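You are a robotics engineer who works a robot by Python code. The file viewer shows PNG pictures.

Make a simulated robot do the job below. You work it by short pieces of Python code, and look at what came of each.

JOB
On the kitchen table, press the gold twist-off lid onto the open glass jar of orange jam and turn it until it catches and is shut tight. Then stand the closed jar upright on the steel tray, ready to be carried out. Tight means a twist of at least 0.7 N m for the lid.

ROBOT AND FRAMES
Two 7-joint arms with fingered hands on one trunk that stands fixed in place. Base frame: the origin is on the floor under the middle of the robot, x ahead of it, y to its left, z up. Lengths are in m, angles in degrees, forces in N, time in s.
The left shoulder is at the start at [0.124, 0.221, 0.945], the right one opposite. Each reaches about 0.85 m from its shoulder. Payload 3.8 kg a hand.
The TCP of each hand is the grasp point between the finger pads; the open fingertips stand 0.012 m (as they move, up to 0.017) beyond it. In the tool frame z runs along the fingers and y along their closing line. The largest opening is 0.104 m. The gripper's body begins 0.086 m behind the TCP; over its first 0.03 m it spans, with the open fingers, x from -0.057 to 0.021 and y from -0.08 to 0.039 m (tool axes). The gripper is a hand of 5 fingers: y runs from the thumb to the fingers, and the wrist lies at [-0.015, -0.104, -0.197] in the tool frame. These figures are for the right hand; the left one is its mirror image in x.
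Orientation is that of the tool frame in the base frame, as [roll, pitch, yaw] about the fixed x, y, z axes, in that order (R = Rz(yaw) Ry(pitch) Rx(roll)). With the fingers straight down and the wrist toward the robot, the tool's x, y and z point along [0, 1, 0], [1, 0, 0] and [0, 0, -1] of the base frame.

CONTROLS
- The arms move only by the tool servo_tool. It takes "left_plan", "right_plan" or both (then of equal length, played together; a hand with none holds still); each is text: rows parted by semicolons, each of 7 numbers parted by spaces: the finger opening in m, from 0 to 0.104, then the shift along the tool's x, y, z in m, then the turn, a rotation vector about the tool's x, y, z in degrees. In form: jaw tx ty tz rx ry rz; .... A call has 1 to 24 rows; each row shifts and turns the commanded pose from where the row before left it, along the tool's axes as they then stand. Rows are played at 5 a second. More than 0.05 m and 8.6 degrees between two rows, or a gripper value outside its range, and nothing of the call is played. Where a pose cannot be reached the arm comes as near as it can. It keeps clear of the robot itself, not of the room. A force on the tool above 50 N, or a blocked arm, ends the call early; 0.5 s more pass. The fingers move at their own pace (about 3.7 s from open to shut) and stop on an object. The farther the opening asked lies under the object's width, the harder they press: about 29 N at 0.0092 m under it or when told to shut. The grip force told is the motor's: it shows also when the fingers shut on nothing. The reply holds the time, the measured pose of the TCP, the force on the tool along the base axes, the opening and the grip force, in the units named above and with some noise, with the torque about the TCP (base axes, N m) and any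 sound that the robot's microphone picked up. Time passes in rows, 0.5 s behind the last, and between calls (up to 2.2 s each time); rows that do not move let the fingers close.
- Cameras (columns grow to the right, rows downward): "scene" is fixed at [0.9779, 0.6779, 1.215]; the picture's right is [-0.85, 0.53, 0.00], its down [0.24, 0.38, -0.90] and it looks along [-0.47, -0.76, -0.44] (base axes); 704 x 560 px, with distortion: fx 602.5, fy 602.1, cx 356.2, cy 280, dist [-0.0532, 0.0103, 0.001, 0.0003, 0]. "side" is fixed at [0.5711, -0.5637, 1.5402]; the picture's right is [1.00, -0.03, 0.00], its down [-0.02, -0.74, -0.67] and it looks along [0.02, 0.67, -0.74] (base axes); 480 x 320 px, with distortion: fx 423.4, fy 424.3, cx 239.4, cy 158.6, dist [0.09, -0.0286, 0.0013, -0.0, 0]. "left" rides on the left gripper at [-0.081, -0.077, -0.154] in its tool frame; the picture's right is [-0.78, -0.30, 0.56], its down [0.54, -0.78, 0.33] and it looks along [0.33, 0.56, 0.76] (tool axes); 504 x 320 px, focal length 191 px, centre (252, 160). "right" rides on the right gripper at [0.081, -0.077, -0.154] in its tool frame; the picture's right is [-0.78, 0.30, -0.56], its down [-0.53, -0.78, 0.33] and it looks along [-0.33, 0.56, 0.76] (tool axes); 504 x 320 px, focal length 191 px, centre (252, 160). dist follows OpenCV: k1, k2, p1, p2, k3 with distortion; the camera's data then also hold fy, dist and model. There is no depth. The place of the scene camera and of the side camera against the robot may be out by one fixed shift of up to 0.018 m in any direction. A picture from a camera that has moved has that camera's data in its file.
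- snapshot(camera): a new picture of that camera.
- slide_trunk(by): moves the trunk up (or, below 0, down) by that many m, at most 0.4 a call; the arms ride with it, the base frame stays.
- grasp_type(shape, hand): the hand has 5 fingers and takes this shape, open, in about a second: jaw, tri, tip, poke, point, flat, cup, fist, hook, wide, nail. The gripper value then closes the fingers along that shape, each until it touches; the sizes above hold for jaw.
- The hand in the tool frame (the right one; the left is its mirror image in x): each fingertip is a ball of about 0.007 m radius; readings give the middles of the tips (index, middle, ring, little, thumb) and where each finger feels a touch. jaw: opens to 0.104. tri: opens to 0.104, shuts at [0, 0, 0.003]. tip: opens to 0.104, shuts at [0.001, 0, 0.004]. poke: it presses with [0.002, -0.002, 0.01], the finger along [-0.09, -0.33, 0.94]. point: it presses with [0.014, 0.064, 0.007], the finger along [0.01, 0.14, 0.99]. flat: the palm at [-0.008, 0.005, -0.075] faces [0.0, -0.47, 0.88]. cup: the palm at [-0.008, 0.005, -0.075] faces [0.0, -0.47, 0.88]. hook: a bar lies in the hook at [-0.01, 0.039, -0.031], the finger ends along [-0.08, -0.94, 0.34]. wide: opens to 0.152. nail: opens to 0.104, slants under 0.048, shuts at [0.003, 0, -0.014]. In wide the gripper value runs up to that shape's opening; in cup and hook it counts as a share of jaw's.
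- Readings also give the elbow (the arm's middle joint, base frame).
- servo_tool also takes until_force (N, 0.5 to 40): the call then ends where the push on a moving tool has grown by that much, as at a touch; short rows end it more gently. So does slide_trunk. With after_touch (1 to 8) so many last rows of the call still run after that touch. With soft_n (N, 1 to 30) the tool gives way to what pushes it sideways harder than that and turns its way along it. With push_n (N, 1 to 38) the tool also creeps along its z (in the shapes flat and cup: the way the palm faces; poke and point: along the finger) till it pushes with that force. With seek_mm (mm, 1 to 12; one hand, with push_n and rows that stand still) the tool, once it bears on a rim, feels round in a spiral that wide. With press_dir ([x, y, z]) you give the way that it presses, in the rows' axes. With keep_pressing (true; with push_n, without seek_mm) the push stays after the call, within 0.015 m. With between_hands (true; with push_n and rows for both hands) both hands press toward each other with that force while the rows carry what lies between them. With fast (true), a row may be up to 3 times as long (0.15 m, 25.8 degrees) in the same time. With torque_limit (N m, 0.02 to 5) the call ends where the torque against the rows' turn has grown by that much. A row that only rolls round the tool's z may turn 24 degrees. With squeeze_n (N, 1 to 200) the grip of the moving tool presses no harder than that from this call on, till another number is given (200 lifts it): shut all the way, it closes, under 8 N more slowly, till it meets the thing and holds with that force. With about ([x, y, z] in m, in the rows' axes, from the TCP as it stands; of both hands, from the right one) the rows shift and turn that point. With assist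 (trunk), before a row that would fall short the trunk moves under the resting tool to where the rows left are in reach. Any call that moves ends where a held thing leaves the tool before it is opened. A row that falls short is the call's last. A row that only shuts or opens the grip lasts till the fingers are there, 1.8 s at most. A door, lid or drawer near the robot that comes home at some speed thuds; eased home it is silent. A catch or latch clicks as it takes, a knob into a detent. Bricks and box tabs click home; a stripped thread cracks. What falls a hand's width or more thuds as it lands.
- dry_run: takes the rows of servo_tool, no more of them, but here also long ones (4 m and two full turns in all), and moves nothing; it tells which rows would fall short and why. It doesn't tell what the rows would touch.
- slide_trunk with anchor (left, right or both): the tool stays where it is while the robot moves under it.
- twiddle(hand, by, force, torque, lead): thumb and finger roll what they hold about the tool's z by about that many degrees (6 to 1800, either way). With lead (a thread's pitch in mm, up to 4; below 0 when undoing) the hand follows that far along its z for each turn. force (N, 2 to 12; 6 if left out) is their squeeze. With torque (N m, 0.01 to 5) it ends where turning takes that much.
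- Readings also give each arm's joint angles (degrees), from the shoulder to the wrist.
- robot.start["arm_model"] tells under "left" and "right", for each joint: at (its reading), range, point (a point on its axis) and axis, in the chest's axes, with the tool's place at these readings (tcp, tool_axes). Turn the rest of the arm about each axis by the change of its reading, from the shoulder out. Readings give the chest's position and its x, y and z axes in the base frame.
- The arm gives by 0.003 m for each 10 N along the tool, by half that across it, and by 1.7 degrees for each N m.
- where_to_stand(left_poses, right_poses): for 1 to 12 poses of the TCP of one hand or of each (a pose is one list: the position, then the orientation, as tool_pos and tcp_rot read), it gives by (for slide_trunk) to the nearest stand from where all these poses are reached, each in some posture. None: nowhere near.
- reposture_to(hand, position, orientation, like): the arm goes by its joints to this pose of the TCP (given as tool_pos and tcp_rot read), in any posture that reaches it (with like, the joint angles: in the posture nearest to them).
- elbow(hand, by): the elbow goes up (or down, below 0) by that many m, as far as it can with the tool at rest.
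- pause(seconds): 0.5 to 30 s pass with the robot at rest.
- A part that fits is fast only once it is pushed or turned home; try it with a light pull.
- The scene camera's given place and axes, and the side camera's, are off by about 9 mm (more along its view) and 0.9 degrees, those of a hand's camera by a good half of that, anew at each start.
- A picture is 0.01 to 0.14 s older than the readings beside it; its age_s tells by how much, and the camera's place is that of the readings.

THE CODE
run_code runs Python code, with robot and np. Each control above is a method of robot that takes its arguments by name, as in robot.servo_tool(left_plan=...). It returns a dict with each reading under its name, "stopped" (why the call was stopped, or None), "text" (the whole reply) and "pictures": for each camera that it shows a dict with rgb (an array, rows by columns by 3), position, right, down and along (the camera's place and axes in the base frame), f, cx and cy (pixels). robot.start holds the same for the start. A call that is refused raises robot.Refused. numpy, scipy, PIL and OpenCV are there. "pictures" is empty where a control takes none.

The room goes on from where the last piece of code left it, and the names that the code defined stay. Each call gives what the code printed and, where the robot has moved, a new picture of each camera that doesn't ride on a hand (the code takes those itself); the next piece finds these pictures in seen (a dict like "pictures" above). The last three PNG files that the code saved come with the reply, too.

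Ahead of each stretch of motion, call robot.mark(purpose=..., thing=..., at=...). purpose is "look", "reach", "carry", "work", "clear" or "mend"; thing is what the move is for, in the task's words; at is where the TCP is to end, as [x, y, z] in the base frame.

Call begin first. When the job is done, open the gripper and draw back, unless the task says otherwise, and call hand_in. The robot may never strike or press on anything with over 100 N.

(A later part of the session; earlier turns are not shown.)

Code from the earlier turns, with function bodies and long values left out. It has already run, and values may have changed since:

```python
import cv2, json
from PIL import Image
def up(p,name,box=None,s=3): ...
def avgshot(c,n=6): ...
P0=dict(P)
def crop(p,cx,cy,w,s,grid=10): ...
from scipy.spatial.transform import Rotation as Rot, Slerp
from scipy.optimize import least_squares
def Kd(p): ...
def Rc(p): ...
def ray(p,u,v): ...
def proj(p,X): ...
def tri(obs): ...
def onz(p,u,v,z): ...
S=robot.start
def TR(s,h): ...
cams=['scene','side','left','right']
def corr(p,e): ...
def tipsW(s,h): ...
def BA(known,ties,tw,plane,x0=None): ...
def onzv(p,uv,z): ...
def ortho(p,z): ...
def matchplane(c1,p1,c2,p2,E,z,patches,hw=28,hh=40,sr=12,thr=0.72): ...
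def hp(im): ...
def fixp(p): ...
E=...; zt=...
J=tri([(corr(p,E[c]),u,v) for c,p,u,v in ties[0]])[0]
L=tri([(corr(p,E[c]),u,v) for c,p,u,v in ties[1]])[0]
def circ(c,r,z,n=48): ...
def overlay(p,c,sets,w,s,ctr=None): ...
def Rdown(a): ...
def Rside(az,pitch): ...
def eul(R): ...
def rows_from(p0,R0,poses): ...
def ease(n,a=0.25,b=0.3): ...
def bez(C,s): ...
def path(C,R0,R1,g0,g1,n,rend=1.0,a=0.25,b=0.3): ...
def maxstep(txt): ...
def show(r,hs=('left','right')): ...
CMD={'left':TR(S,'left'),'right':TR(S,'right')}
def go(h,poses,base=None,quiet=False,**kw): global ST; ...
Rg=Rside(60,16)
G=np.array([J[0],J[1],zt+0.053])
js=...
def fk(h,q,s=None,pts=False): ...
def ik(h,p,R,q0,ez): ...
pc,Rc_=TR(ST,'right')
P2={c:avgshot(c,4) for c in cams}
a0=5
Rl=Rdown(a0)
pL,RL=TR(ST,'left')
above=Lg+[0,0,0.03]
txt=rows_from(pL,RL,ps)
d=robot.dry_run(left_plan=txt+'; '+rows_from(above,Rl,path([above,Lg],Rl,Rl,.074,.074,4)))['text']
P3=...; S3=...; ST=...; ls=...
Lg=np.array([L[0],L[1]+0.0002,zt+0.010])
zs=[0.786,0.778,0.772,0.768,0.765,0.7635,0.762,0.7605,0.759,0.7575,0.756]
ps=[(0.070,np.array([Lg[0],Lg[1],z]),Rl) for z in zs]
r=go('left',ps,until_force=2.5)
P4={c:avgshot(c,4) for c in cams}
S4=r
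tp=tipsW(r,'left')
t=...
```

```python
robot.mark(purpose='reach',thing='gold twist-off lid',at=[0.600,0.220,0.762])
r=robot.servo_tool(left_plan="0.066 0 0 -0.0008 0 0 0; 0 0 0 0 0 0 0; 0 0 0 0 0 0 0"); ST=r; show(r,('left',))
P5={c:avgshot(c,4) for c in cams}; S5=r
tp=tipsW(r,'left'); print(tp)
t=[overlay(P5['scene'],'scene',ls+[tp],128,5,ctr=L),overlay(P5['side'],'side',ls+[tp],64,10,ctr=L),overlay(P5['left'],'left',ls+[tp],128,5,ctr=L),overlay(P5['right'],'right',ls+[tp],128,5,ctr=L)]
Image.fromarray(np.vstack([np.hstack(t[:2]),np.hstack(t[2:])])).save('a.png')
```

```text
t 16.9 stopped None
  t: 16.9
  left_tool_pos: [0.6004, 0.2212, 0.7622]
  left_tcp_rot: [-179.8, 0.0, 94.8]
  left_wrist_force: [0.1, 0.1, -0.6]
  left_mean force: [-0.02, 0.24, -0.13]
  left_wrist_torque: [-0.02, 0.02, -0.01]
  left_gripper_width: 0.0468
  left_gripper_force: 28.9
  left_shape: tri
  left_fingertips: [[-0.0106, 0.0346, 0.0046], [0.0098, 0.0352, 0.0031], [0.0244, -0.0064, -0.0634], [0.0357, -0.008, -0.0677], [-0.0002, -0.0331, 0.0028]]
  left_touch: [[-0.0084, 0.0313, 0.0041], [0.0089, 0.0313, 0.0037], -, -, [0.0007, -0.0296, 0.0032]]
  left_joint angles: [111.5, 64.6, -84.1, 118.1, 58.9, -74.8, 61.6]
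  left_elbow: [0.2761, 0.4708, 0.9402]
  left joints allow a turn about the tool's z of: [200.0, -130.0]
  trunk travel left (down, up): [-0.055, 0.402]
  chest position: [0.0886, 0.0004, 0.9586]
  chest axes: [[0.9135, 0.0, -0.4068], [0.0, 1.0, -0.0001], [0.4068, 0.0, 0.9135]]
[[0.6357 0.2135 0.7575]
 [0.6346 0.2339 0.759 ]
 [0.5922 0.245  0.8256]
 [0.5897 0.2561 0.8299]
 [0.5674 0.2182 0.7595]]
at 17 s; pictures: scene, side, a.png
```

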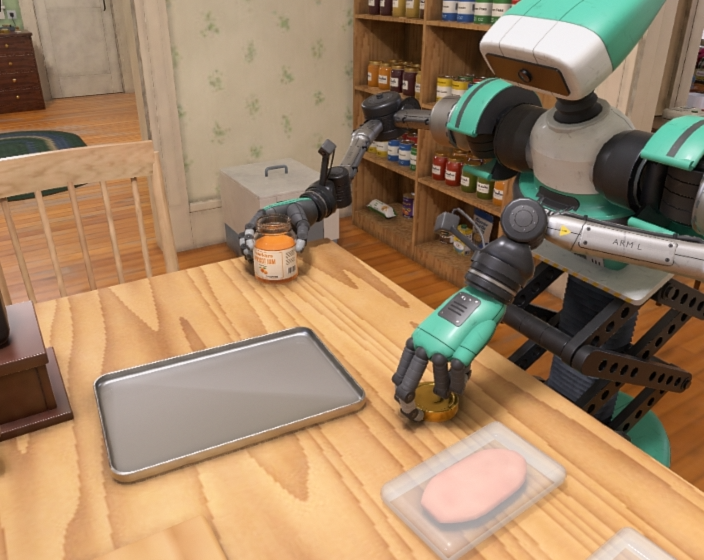

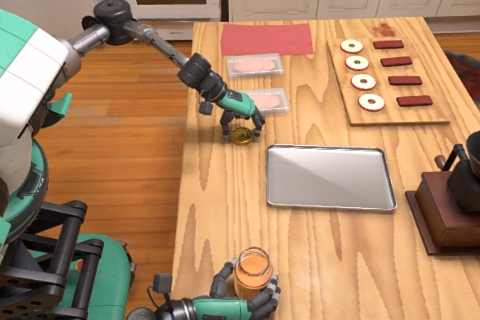

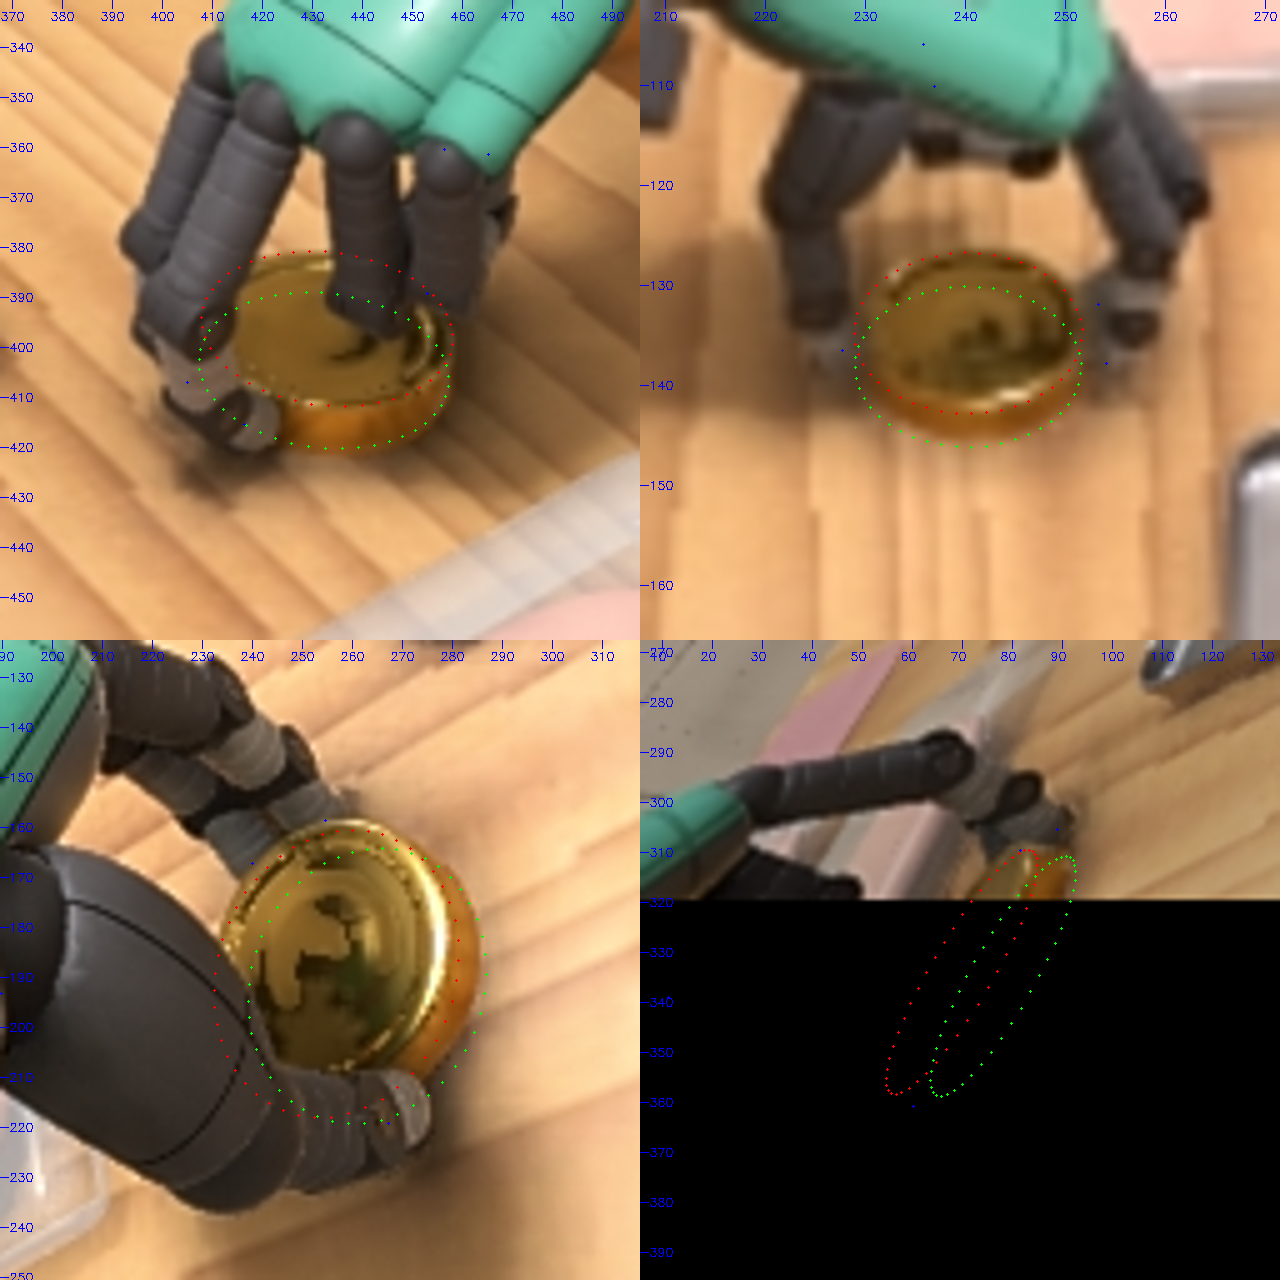

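```python
p0=np.array([Lg[0],Lg[1]+0.0003,0.762]); CMD['left']=(p0,Rl)
Jc=np.array([0.6126,-0.1869,0.851])
tgt=np.array([Jc[0],Jc[1],0.876])-0.0012*Rl[:,1]
ps=path([p0,p0+[0,0,0.14],tgt+[0,0.09,0.045],tgt],Rl,Rl,0,0,18,a=0.3,b=0.35)
for x in ps: print(x[1],end=' ')
ext=[(0,tgt-[0,0,0.02],Rl)]+[(0,tgt-[0,0,0.022],Rdown(a)) for a in range(-10,-101,-30)]
d=robot.dry_run(left_plan=rows_from(p0,Rl,ps+ext))['text']; print(d)
if d.startswith('every'):
    robot.mark(purpose='carry',thing='gold twist-off lid',at=[float(tgt[0]),float(tgt[1]),0.855])
    r=go('left',ps)
    P6={c:avgshot(c,6) for c in cams}; S6=r
    def lidsets(s,off=(0,0.0012,0.0115),tilt=(0,0),rad=0.0295,hh=0.013):
        t,R=TR(s,'left'); Q=Rot.from_rotvec([tilt[0],tilt[1],0],degrees=True).as_matrix()
        return [(circ([0,0],rad,z)@Q.T+off)@R.T+t for z in (-hh,0)]
    sets=lidsets(r)+[circ(Jc,0.027,Jc[2])]
    t=[overlay(P6['scene'],'scene',sets,80,8),overlay(P6['side'],'side',sets,80,8),overlay(P6['left'],'left',sets,106,6),overlay(P6['right'],'right',sets,128,5)]
    t[2]=cv2.copyMakeBorder(t[2],0,4,0,4,0)
    Image.fromarray(np.vstack([np.hstack(t[:2]),np.hstack(t[2:])])).save('a.png')
```

```text
[0.6    0.2203 0.7656] [0.6001 0.2192 0.7762] [0.6002 0.2145 0.7935] [0.6007 0.2022 0.8152] [0.6015 0.1795 0.8379] [0.6026 0.1468 0.8582] [0.6038 0.1111 0.8729] [0.605  0.074  0.8835] [0.6062 0.0361 0.8908] [ 0.6073 -0.0023  0.8954] [ 0.6084 -0.0408  0.8975] [ 0.6095 -0.0794  0.8972] [ 0.6103 -0.113   0.8945] [ 0.6109 -0.1403  0.8904] [ 0.6112 -0.1612  0.8856] [ 0.6114 -0.1758  0.8809] [ 0.6114 -0.1842  0.8773] [ 0.6114 -0.187   0.876 ] every row is in reach
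left fingertips at the last pose, as now bent (base frame): [[0.597, -0.22, 0.85], [0.616, -0.223, 0.85], [0.637, -0.184, 0.918], [0.649, -0.185, 0.923], [0.618, -0.155, 0.851]]
(18, np.float64(0.038623916166023356), np.float64(0.0))
t 21.0 stopped None
  t: 21.0
  left_tool_pos: [0.6133, -0.1872, 0.876]
  left_tcp_rot: [180.0, 0.1, 95.0]
  left_wrist_force: [0.5, -0.4, 0.0]
  left_wrist_torque: [-0.01, -0.02, 0.03]
  left_gripper_width: 0.0465
  left_gripper_force: 28.9
  left_shape: tri
  left_fingertips: [[-0.0106, 0.0346, 0.0046], [0.0098, 0.0352, 0.0031], [0.0247, -0.0049, -0.0657], [0.0366, -0.0056, -0.0708], [-0.0002, -0.0331, 0.0028]]
  left_touch: [[-0.0076, 0.0305, 0.0043], [0.0089, 0.0311, 0.004], -, -, [0.0004, -0.0292, 0.0031]]
  left_joint angles: [129.6, -13.9, -85.7, 58.6, 66.7, -89.8, 76.3]
  left_elbow: [0.391, 0.1218, 1.021]
  left joints allow a turn about the tool's z of: [100.0, -10.0]
  trunk travel left (down, up): [-0.055, 0.402]
  chest position: [0.0873, -0.001, 0.9594]
  chest axes: [[0.9141, 0.0, -0.4056], [0.0, 1.0, 0.0001], [0.4056, -0.0001, 0.9141]]
cmd [ 0.6114 -0.187   0.876 ] [180.   0.  95.]
at 21 s; pictures: scene, side, a.png
```

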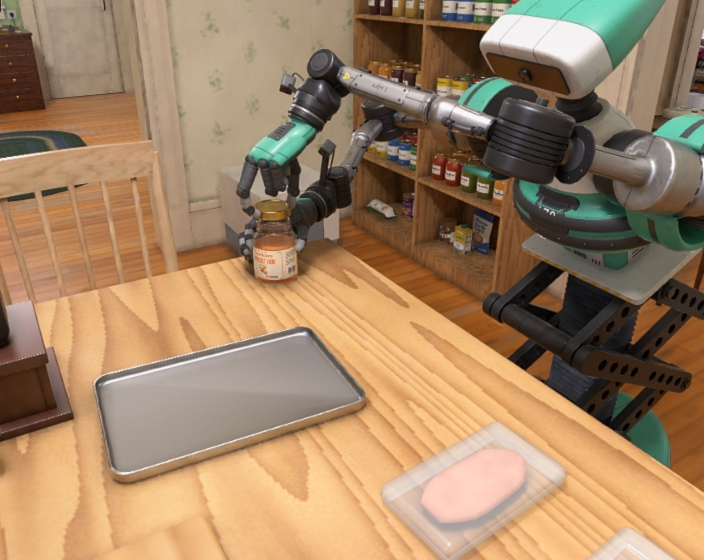

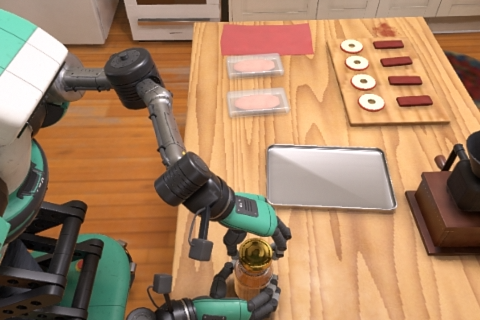

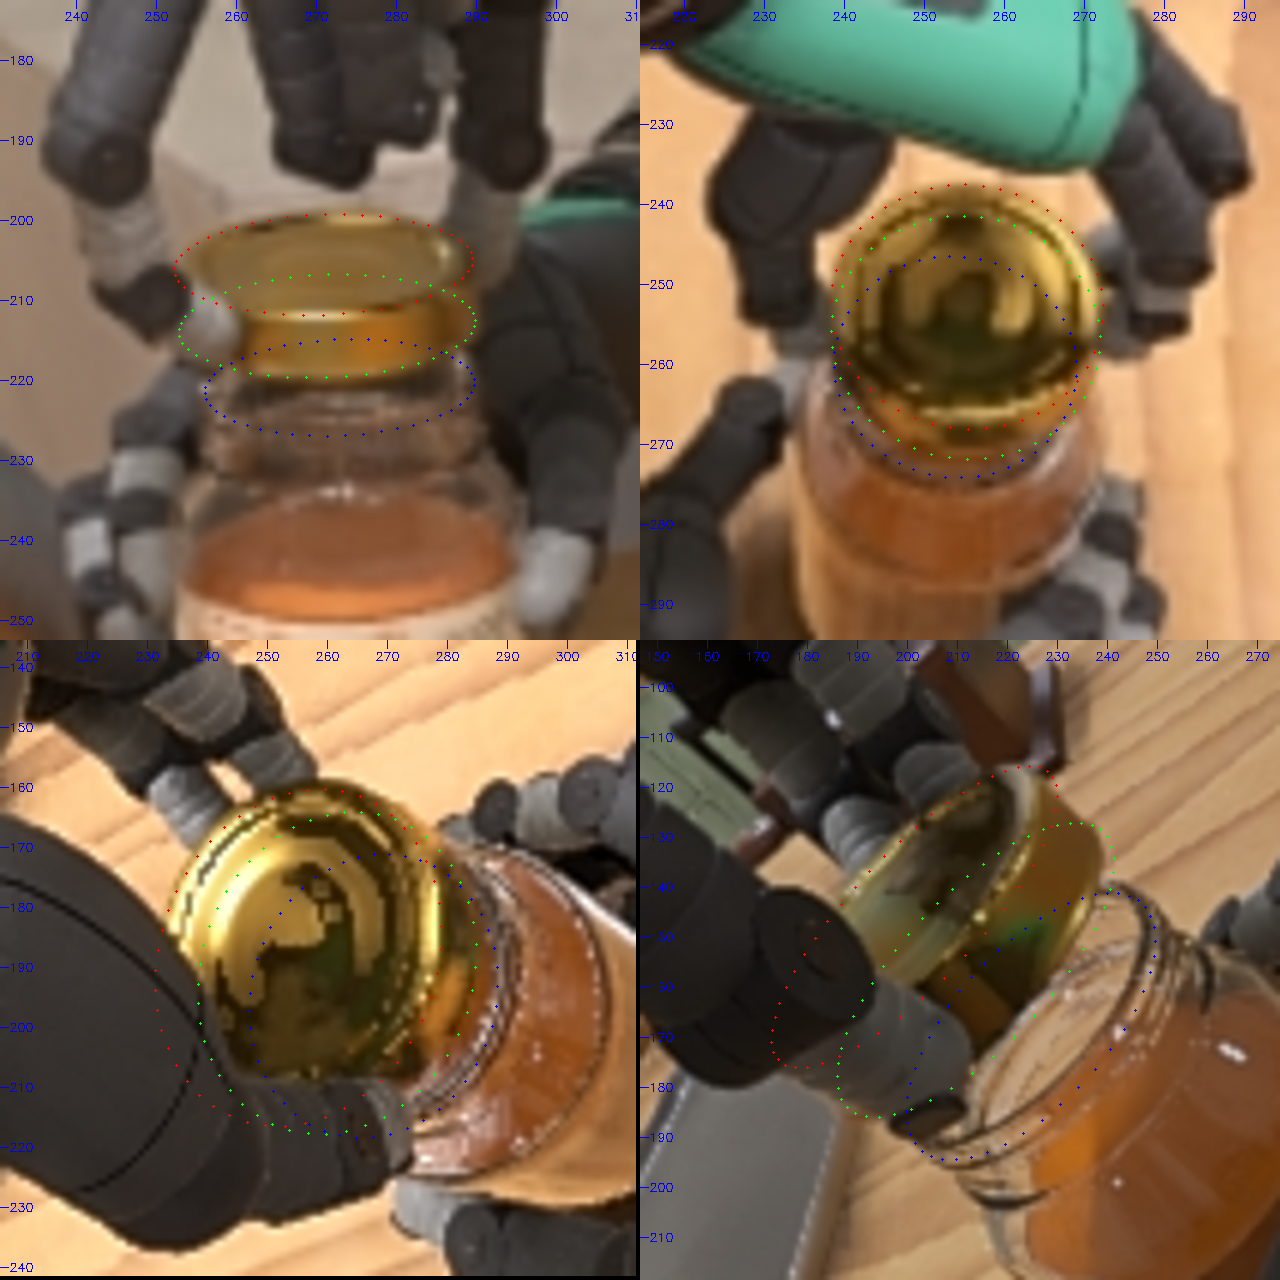

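```python
rr=[robot.snapshot(camera='side') for i in range(6)]
print([x.get('left_tool_pos') for x in rr],[x.get('right_tool_pos') for x in rr])
print(P5['right']['position'],P6['right']['position'],P5['right']['along'],P6['right']['along'])
P6={c:avgshot(c,10) for c in cams}
a=np.hstack([crop(P5['right'],222,160,100,8),crop(P6['right'],222,160,100,8)])
Image.fromarray(a).save('a.png')
m5=lambda c:dict(P5[c],rgb=np.mean([P3[c]['rgb'],P4[c]['rgb'],P5[c]['rgb']],0).astype(np.uint8))
a=np.hstack([crop(m5('side'),254,260,50,16,5),crop(P6['side'],254,260,50,16,5)])
Image.fromarray(a).save('b.png')
a=np.hstack([crop(m5('scene'),273,218,50,16,5),crop(P6['scene'],273,218,50,16,5)])
Image.fromarray(a).save('c.png')
```

```text
[None, None, None, None, None, None] [None, None, None, None, None, None]
[ 0.4822 -0.2567  0.9276] [ 0.4822 -0.2568  0.9275] [ 0.7998  0.2764 -0.5329] [ 0.8002  0.2763 -0.5323]
at 21 s; pictures: a.png, b.png, c.png
```

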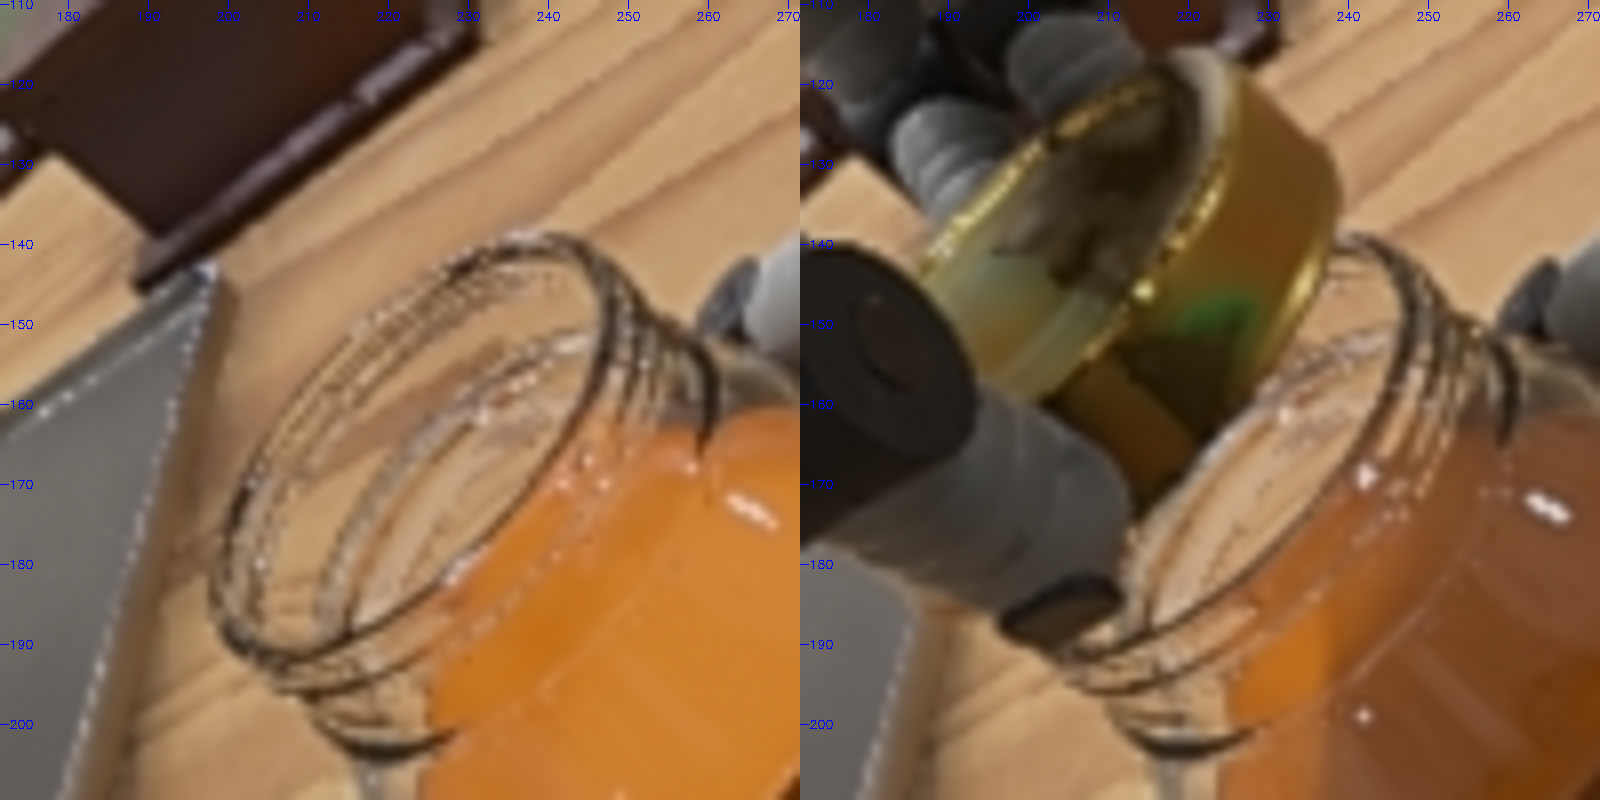

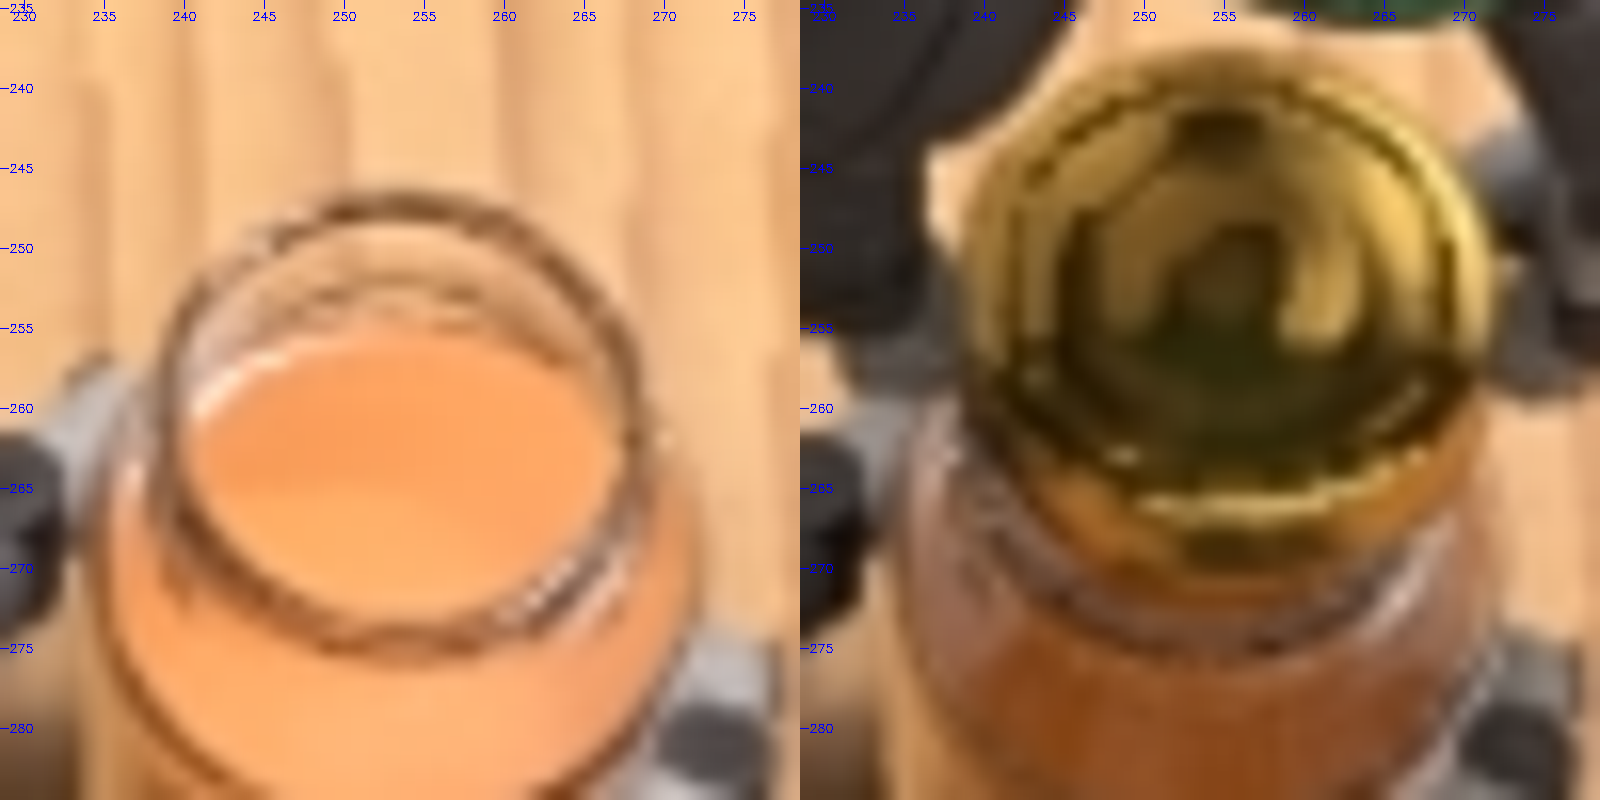

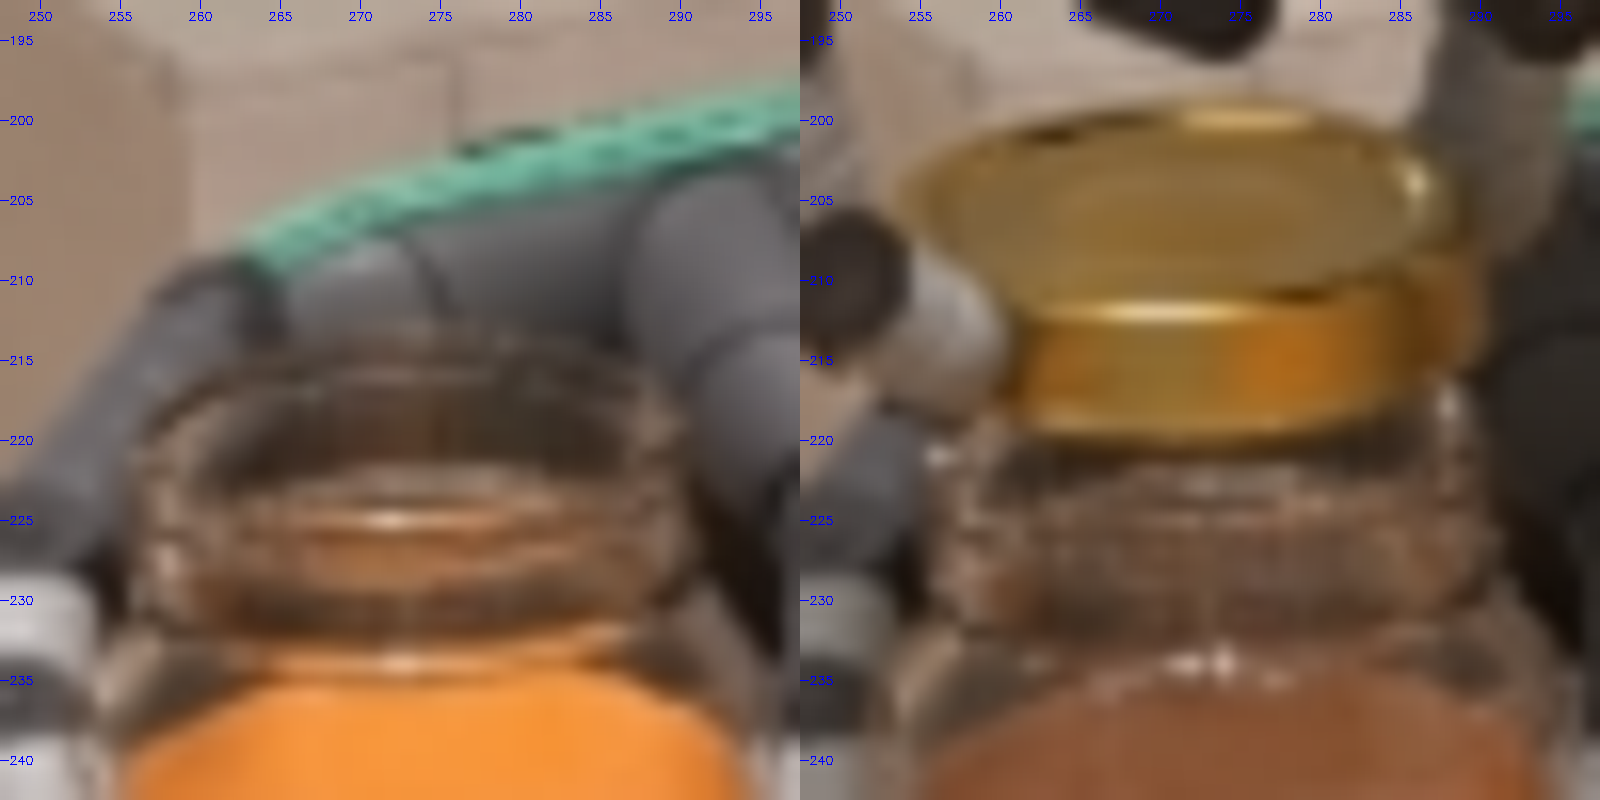

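```python
Q={c:corr(P6[c],E[c]) for c in cams}
cv=lambda A:np.array(A,float)/8+[171.5,109.5]
jr=cv([(540,232),(480,243),(400,287),(320,362),(260,447),(222,530),(209,585),(222,632),(590,248)])
lr=cv([(120,255),(200,175),(280,105),(350,58),(395,47),(440,62),(480,100),(520,145),(538,185),(532,250),(500,325),(455,400),(400,470),(340,525)])
def sil(q,X,pts):
    h=cv2.convexHull(proj(q,X).astype(np.float32)); return np.array([cv2.pointPolygonTest(h,(float(u),float(v)),True) for u,v in pts])
def rj(x):
    X=np.vstack([circ(x,x[3]-0.0008,x[2],90),circ(x,x[3],x[2]-0.001,90),circ(x,x[3],x[2]-0.006,90)])
    return np.r_[sil(Q['right'],X,jr)*.5,proj(Q['side'],x[:3])[0]-[253.7,260.8],proj(Q['scene'],x[:3])[0]-[273.2,219.9]]
oj=least_squares(rj,[.6126,-.187,.851,.027],diff_step=3e-4,x_scale=1e-3,jac='3-point'); print(oj.x,oj.fun.round(2))
def rl(x):
    X=np.vstack([circ(x,x[3]-0.001,x[2],90),circ(x,x[3],x[2]-0.001,90),circ(x,x[3],x[2]-x[4]+0.001,90),circ(x,x[3]-0.0005,x[2]-x[4],90)])
    return np.r_[sil(Q['right'],X,lr)*.5,proj(Q['side'],x[:3])[0]-[255.3,252.4],proj(Q['scene'],x[:3])[0]-[271.7,205.6],(x[3]-0.0292)/0.0005,(x[4]-0.0135)/0.001]
ol=least_squares(rl,[.6146,-.187,.877,.0295,0.013],diff_step=3e-4,x_scale=1e-3,jac='3-point'); print(ol.x,ol.fun.round(2))
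print(ol.x[:3]-oj.x[:3])
print(tri([(Q['side'],253.7,260.8),(Q['scene'],273.2,219.9)]),tri([(Q['side'],255.3,252.4),(Q['scene'],271.7,205.6)]))
# tool pose from camera data
def toolfromcam(p,p_ref,t_ref,R_ref):
    Rr=Rc(p).T@Rc(p_ref); return np.array(p['position'])+Rr@(t_ref-np.array(p_ref['position'])),Rr@R_ref
for Pp,Ss in [(P0,S),(P3,S3),(P4,S4),(P5,S5),(P6,S6)]:
    t_,R_=toolfromcam(P6['left'],Pp['left'],*TR(Ss,'left')); print(t_,eul(R_))
```

```text
[ 0.6124 -0.1877  0.8534  0.0283] [-0.04 -0.36 -0.54 -0.45 -0.23 -0.11 -0.19  0.3   0.6   0.17 -1.02 -0.36 -0.67]
[ 0.6143 -0.1866  0.8788  0.0293  0.0135] [-0.12  0.04 -0.19 -0.59 -0.5   0.13 -0.03  0.02  0.16  0.25  0.23 -0.   -0.26 -0.25  0.01 -0.62 -0.46 -0.85  0.11  0.01]
[0.0019 0.0012 0.0254]
(array([ 0.6118, -0.1887,  0.8518]), [array([-0.1747, -0.0685]), array([-0.2014,  0.04  ])]) (array([ 0.614 , -0.1867,  0.8772]), [array([-0.2093, -0.0821]), array([-0.2393,  0.0478])])
[ 0.6135 -0.1892  0.8783] [179.9342   0.141   94.8233]
[ 0.612  -0.1879  0.8764] [179.961    0.2764  94.7329]
[ 0.6129 -0.1888  0.8773] [179.9523   0.1343  94.8946]
[ 0.6122 -0.1883  0.8783] [179.9845   0.261   94.9664]
[ 0.6133 -0.1872  0.876 ] [-180.     0.1   95. ]
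at 21 s; pictures: none, as the robot has not moved
```

```python
p,R=CMD['left']
c0=p+[-0.002,-0.0011,0]
robot.mark(purpose='carry',thing='gold twist-off lid',at=[0.611,-0.188,0.854])
dz=[0.003,0.007,0.010,0.012,0.014,0.016,0.018,0.0195,0.021,0.0225,0.024,0.0255,0.027,0.0285]
ps=[(0,(c0 if i else (p+c0)/2)-[0,0,d],R) for i,d in enumerate(dz)]
r=go('left',ps,until_force=5)
def look(n=6):
    Pn={c:avgshot(c,n) for c in cams}
    t=[crop(Pn['scene'],274,240,100,6),crop(Pn['side'],254,265,75,8),crop(Pn['left'],268,190,120,5),crop(Pn['right'],228,172,120,5)]
    Image.fromarray(np.vstack([np.hstack(t[:2]),np.hstack(t[2:])])).save('a.png'); return Pn
P7=look(); S7=r
```

```text
(14, np.float64(0.004158509348312205), np.float64(0.0))
t 23.8 stopped stopped in row 11 (left hand): the force on the tool changed by as much as was asked; the commanded pose now lies on the row's line, as far along as the tool got
  t: 23.8
  left_tool_pos: [0.6104, -0.1888, 0.8579]
  left_tcp_rot: [-179.9, 0.1, 95.0]
  left_wrist_force: [0.3, -0.3, 1.8]
  left_wrist_torque: [0.02, 0.02, 0.02]
  left_gripper_width: 0.0463
  left_gripper_force: 28.8
  left_shape: tri
  left_fingertips: [[-0.0106, 0.0346, 0.0046], [0.0084, 0.0348, 0.004], [0.0259, -0.004, -0.0652], [0.0366, -0.0056, -0.0708], [-0.0012, -0.033, 0.003]]
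  left_touch: [[-0.0075, 0.0314, 0.0043], [0.008, 0.0313, 0.0037], -, -, [0.0, -0.0294, 0.0027]]
  left_joint angles: [127.6, -13.3, -86.5, 60.6, 65.3, -89.2, 78.0]
  left_elbow: [0.3932, 0.1216, 1.008]
  left joints allow a turn about the tool's z of: [100.0, -20.0]
  trunk travel left (down, up): [-0.055, 0.401]
  chest position: [0.0869, -0.0009, 0.9594]
  chest axes: [[0.9142, 0.0, -0.4053], [0.0, 1.0, 0.0], [0.4053, 0.0, 0.9142]]
  stopped in row 11 (left hand): the force on the tool changed by as much as was asked; the commanded pose now lies on the row's line, as far along as the tool got
cmd [ 0.6094 -0.1881  0.8475] [180.   0.  95.]
at 24 s; pictures: scene, side, a.png
```

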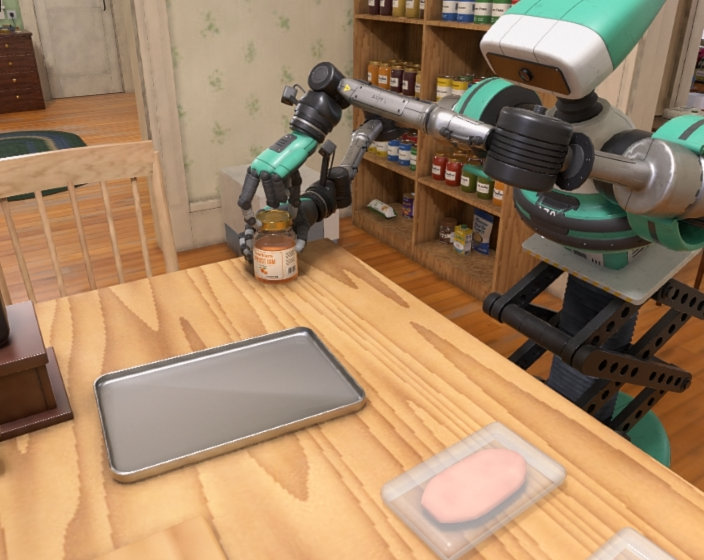

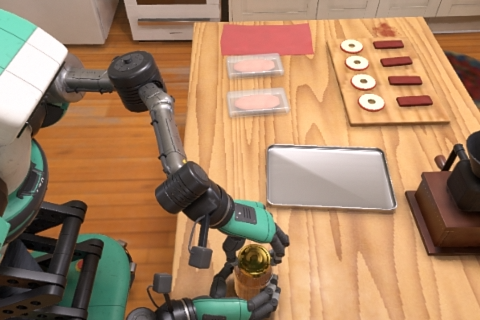

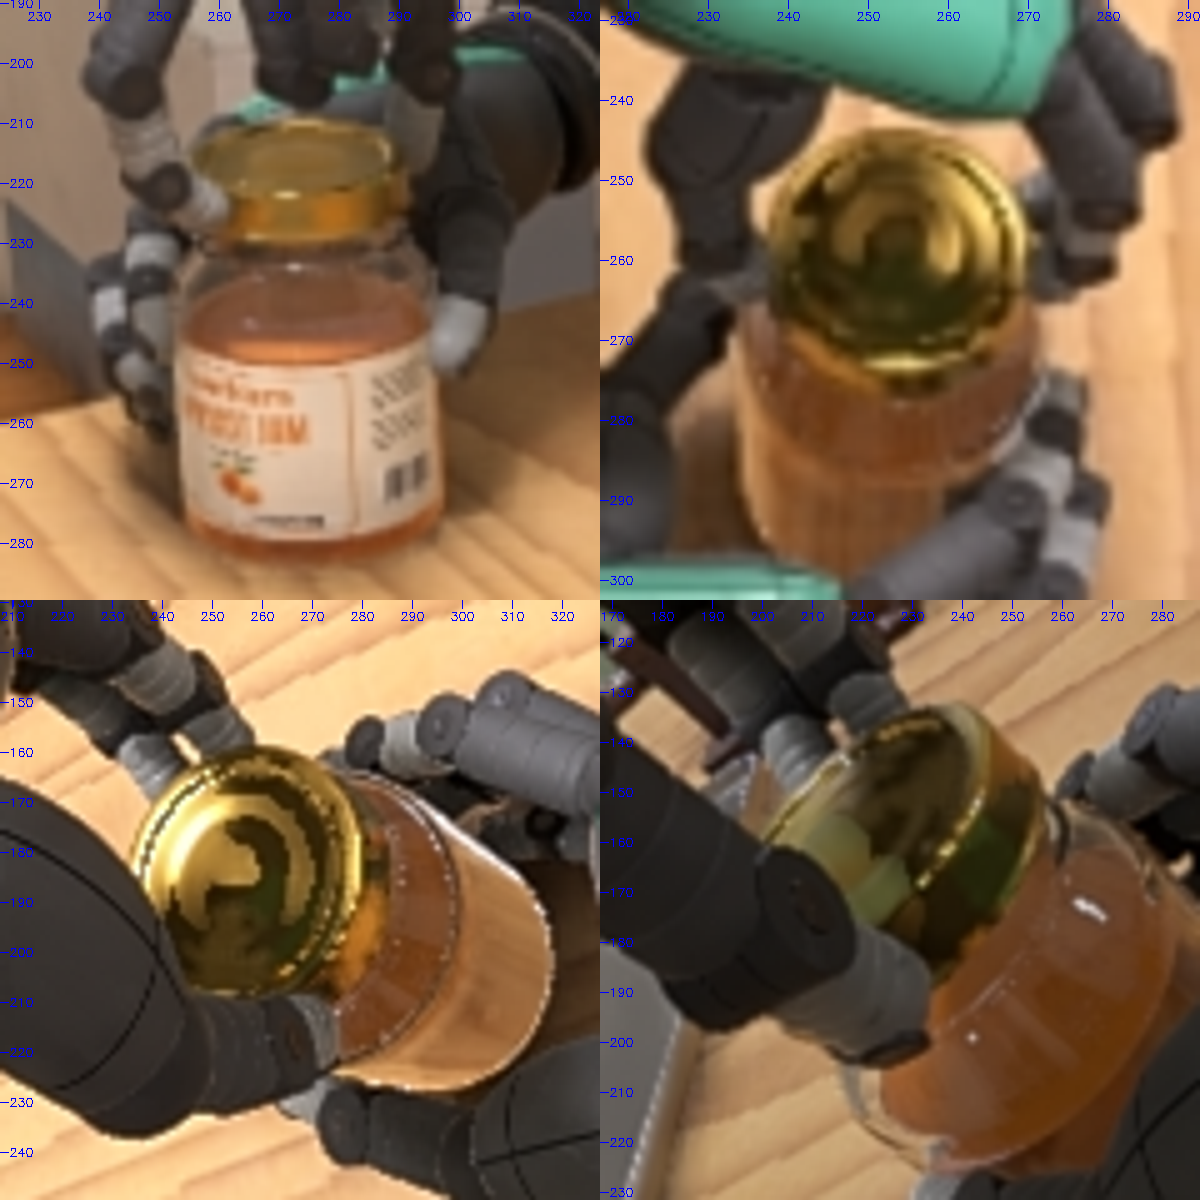

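```python
angs=[0,0,2,3]+[4.7]*18+[4,2]
txt='; '.join(f'0 0 0 0 0 0 {a}' for a in angs); print(sum(angs))
d=robot.dry_run(left_plan=txt)['text']; print(d)
if d.startswith('every'):
    robot.mark(purpose='work',thing='gold twist-off lid',at=[0.611,-0.188,0.855])
    r=robot.servo_tool(left_plan=txt,push_n=12,torque_limit=0.6,about=[0,0.0012,0]); ST=r; show(r)
    P8=look(); S8=r
```

```text
95.60000000000001
every row is in reach
left fingertips at the last pose, as now bent (base frame): [[0.601, -0.223, 0.853], [0.618, -0.223, 0.853], [0.635, -0.185, 0.922], [0.647, -0.184, 0.928], [0.61, -0.155, 0.854]]
t 29.0 stopped None
  t: 29.0
  left_tool_pos: [0.6116, -0.1865, 0.8556]
  left_tcp_rot: [179.6, -0.4, -0.2]
  left_wrist_force: [2.6, 0.6, 12.6]
  left_wrist_torque: [0.11, 0.01, 0.06]
  left_gripper_width: 0.0465
  left_gripper_force: 28.3
  left_shape: tri
  left_fingertips: [[-0.0084, 0.0346, 0.0044], [0.0082, 0.0349, 0.0028], [0.0259, -0.004, -0.0652], [0.0366, -0.0056, -0.0708], [0.0011, -0.0337, 0.0031]]
  left_touch: [[-0.0081, 0.031, 0.0039], [0.0075, 0.0314, 0.0029], -, -, [0.0013, -0.0295, 0.0029]]
  left_joint angles: [114.7, -9.5, -64.9, 44.5, 95.0, -77.9, -37.8]
  left_elbow: [0.4096, 0.1469, 0.96]
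  right_tool_pos: [0.6123, -0.187, 0.8037]
  right_tcp_rot: [179.5, -73.9, 60.5]
  right_wrist_force: [-0.8, 0.2, 0.7]
  right_wrist_torque: [-0.09, 0.01, -0.03]
  right_gripper_width: 0.0569
  right_gripper_force: 28.7
  right_shape: jaw
  right_fingertips: [[0.0062, 0.0387, 0.0043], [-0.0108, 0.0399, 0.0038], [-0.0274, 0.0407, -0.0001], [-0.0427, 0.035, -0.0118], [0.0003, -0.0382, 0.0031]]
  right_touch: [[0.0059, 0.0351, 0.0031], [-0.0108, 0.0359, 0.0034], [-0.0266, 0.0344, 0.0009], [-0.0414, 0.0306, -0.0082], [0.0003, -0.035, -0.0009]]
  right_joint angles: [84.8, 83.9, -78.7, 127.9, -9.2, -22.7, 170.8]
  right_elbow: [0.1795, -0.5071, 0.9191]
  left joints allow a turn about the tool's z of: [10.0, -110.0]
  trunk travel left (down, up): [-0.055, 0.401]
  chest position: [0.0872, 0.0, 0.9582]
  chest axes: [[0.9145, -0.0001, -0.4046], [-0.0001, 1.0, -0.0003], [0.4046, 0.0003, 0.9145]]
at 29 s; pictures: scene, side, a.png
```

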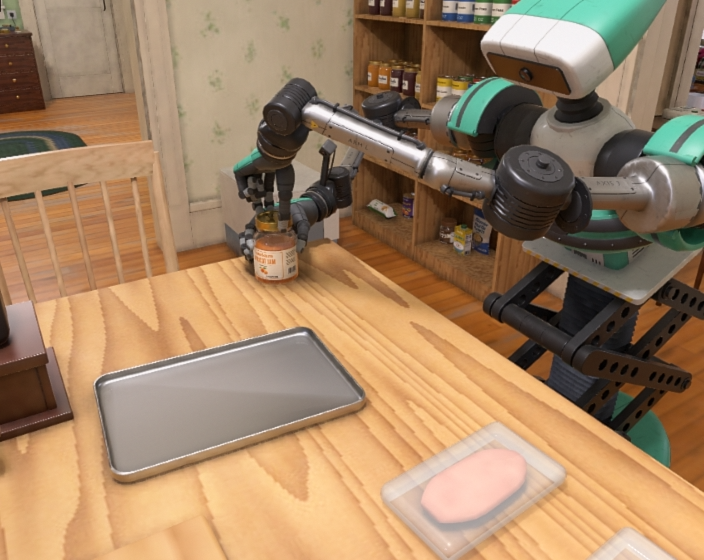

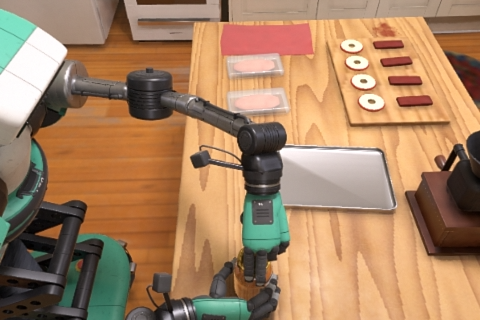

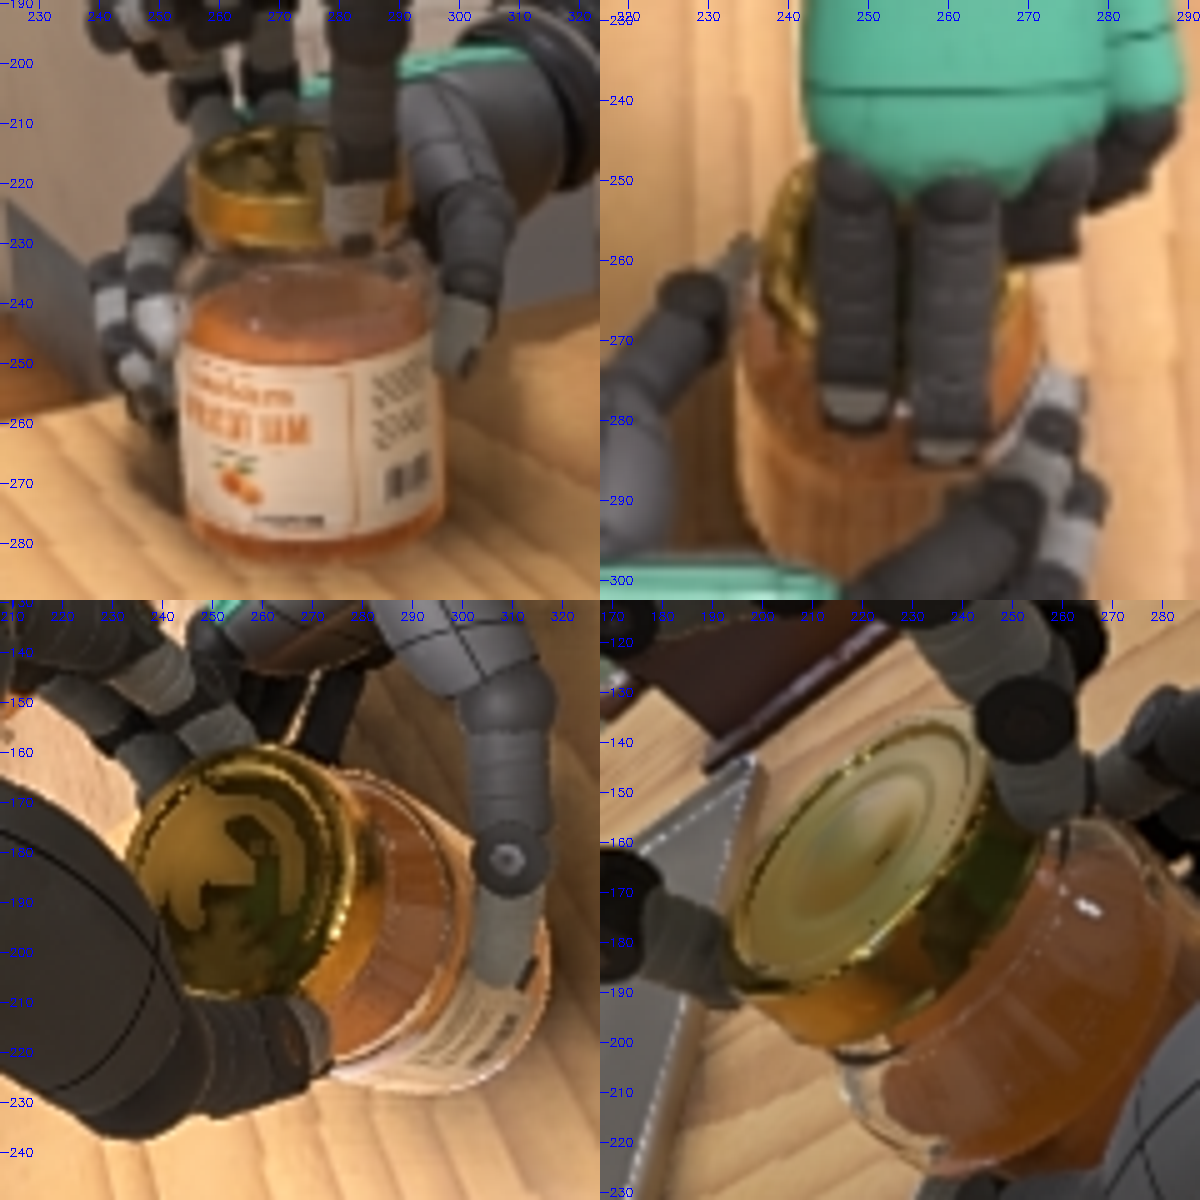

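```python
back=[-8,-16,-20,-20,-18,-10,-3.6]
txt='0.064 0 0 -0.0025 0 0 0; 0.064 0 0 0 0 0 0; '+'; '.join(f'0.064 0 0 0 0 0 {a}' for a in back); print(sum(back))
d=robot.dry_run(left_plan=txt)['text']; print(d)
if d.startswith('every'):
    robot.mark(purpose='work',thing='gold twist-off lid',at=[0.611,-0.188,0.855])
    r=robot.servo_tool(left_plan=txt,about=[0,0.0012,0]); ST=r; show(r)
    P9=look(); S9=r
```

```text
-95.6
every row is in reach
left fingertips at the last pose, as now bent (base frame): [[0.646, -0.193, 0.847], [0.646, -0.176, 0.848], [0.605, -0.162, 0.916], [0.603, -0.151, 0.922], [0.579, -0.189, 0.848]]
t 31.2 stopped None
  t: 31.2
  left_tool_pos: [0.6097, -0.1879, 0.8511]
  left_tcp_rot: [179.8, 0.0, 95.4]
  left_wrist_force: [0.5, -0.1, 0.2]
  left_wrist_torque: [0.02, -0.01, -0.03]
  left_gripper_width: 0.0639
  left_gripper_force: 0.1
  left_shape: tri
  left_fingertips: [[-0.0091, 0.0398, 0.0038], [0.0092, 0.039, 0.0036], [0.0252, -0.0067, -0.0561], [0.0348, -0.0079, -0.0625], [0.0005, -0.0397, 0.0026]]
  left_joint angles: [129.5, -13.5, -90.0, 60.7, 68.5, -87.4, 79.5]
  left_elbow: [0.3907, 0.1235, 1.0155]
  right_tool_pos: [0.6126, -0.1872, 0.8037]
  right_tcp_rot: [179.6, -73.9, 60.5]
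  right_wrist_force: [-1.0, 1.3, 0.0]
  right_wrist_torque: [-0.07, -0.03, -0.05]
  right_gripper_width: 0.0569
  right_gripper_force: 28.9
  right_shape: jaw
  right_fingertips: [[0.0062, 0.0387, 0.0043], [-0.0108, 0.0399, 0.0038], [-0.0274, 0.0407, -0.0001], [-0.0427, 0.035, -0.0118], [0.0003, -0.0382, 0.0031]]
  right_touch: [[0.0064, 0.0351, 0.0017], [-0.0108, 0.0359, 0.0034], [-0.0272, 0.0355, 0.0007], [-0.0415, 0.0309, -0.0086], [0.0002, -0.0351, -0.0011]]
  right_joint angles: [84.9, 84.0, -78.7, 128.0, -9.0, -22.6, 170.6]
  right_elbow: [0.1795, -0.5071, 0.9191]
  left joints allow a turn about the tool's z of: [110.0, -20.0]
  trunk travel left (down, up): [-0.055, 0.401]
  chest position: [0.0882, -0.0008, 0.9584]
  chest axes: [[0.914, 0.0001, -0.4057], [-0.0001, 1.0, 0.0001], [0.4057, -0.0001, 0.914]]
at 31 s; pictures: scene, side, a.png
```

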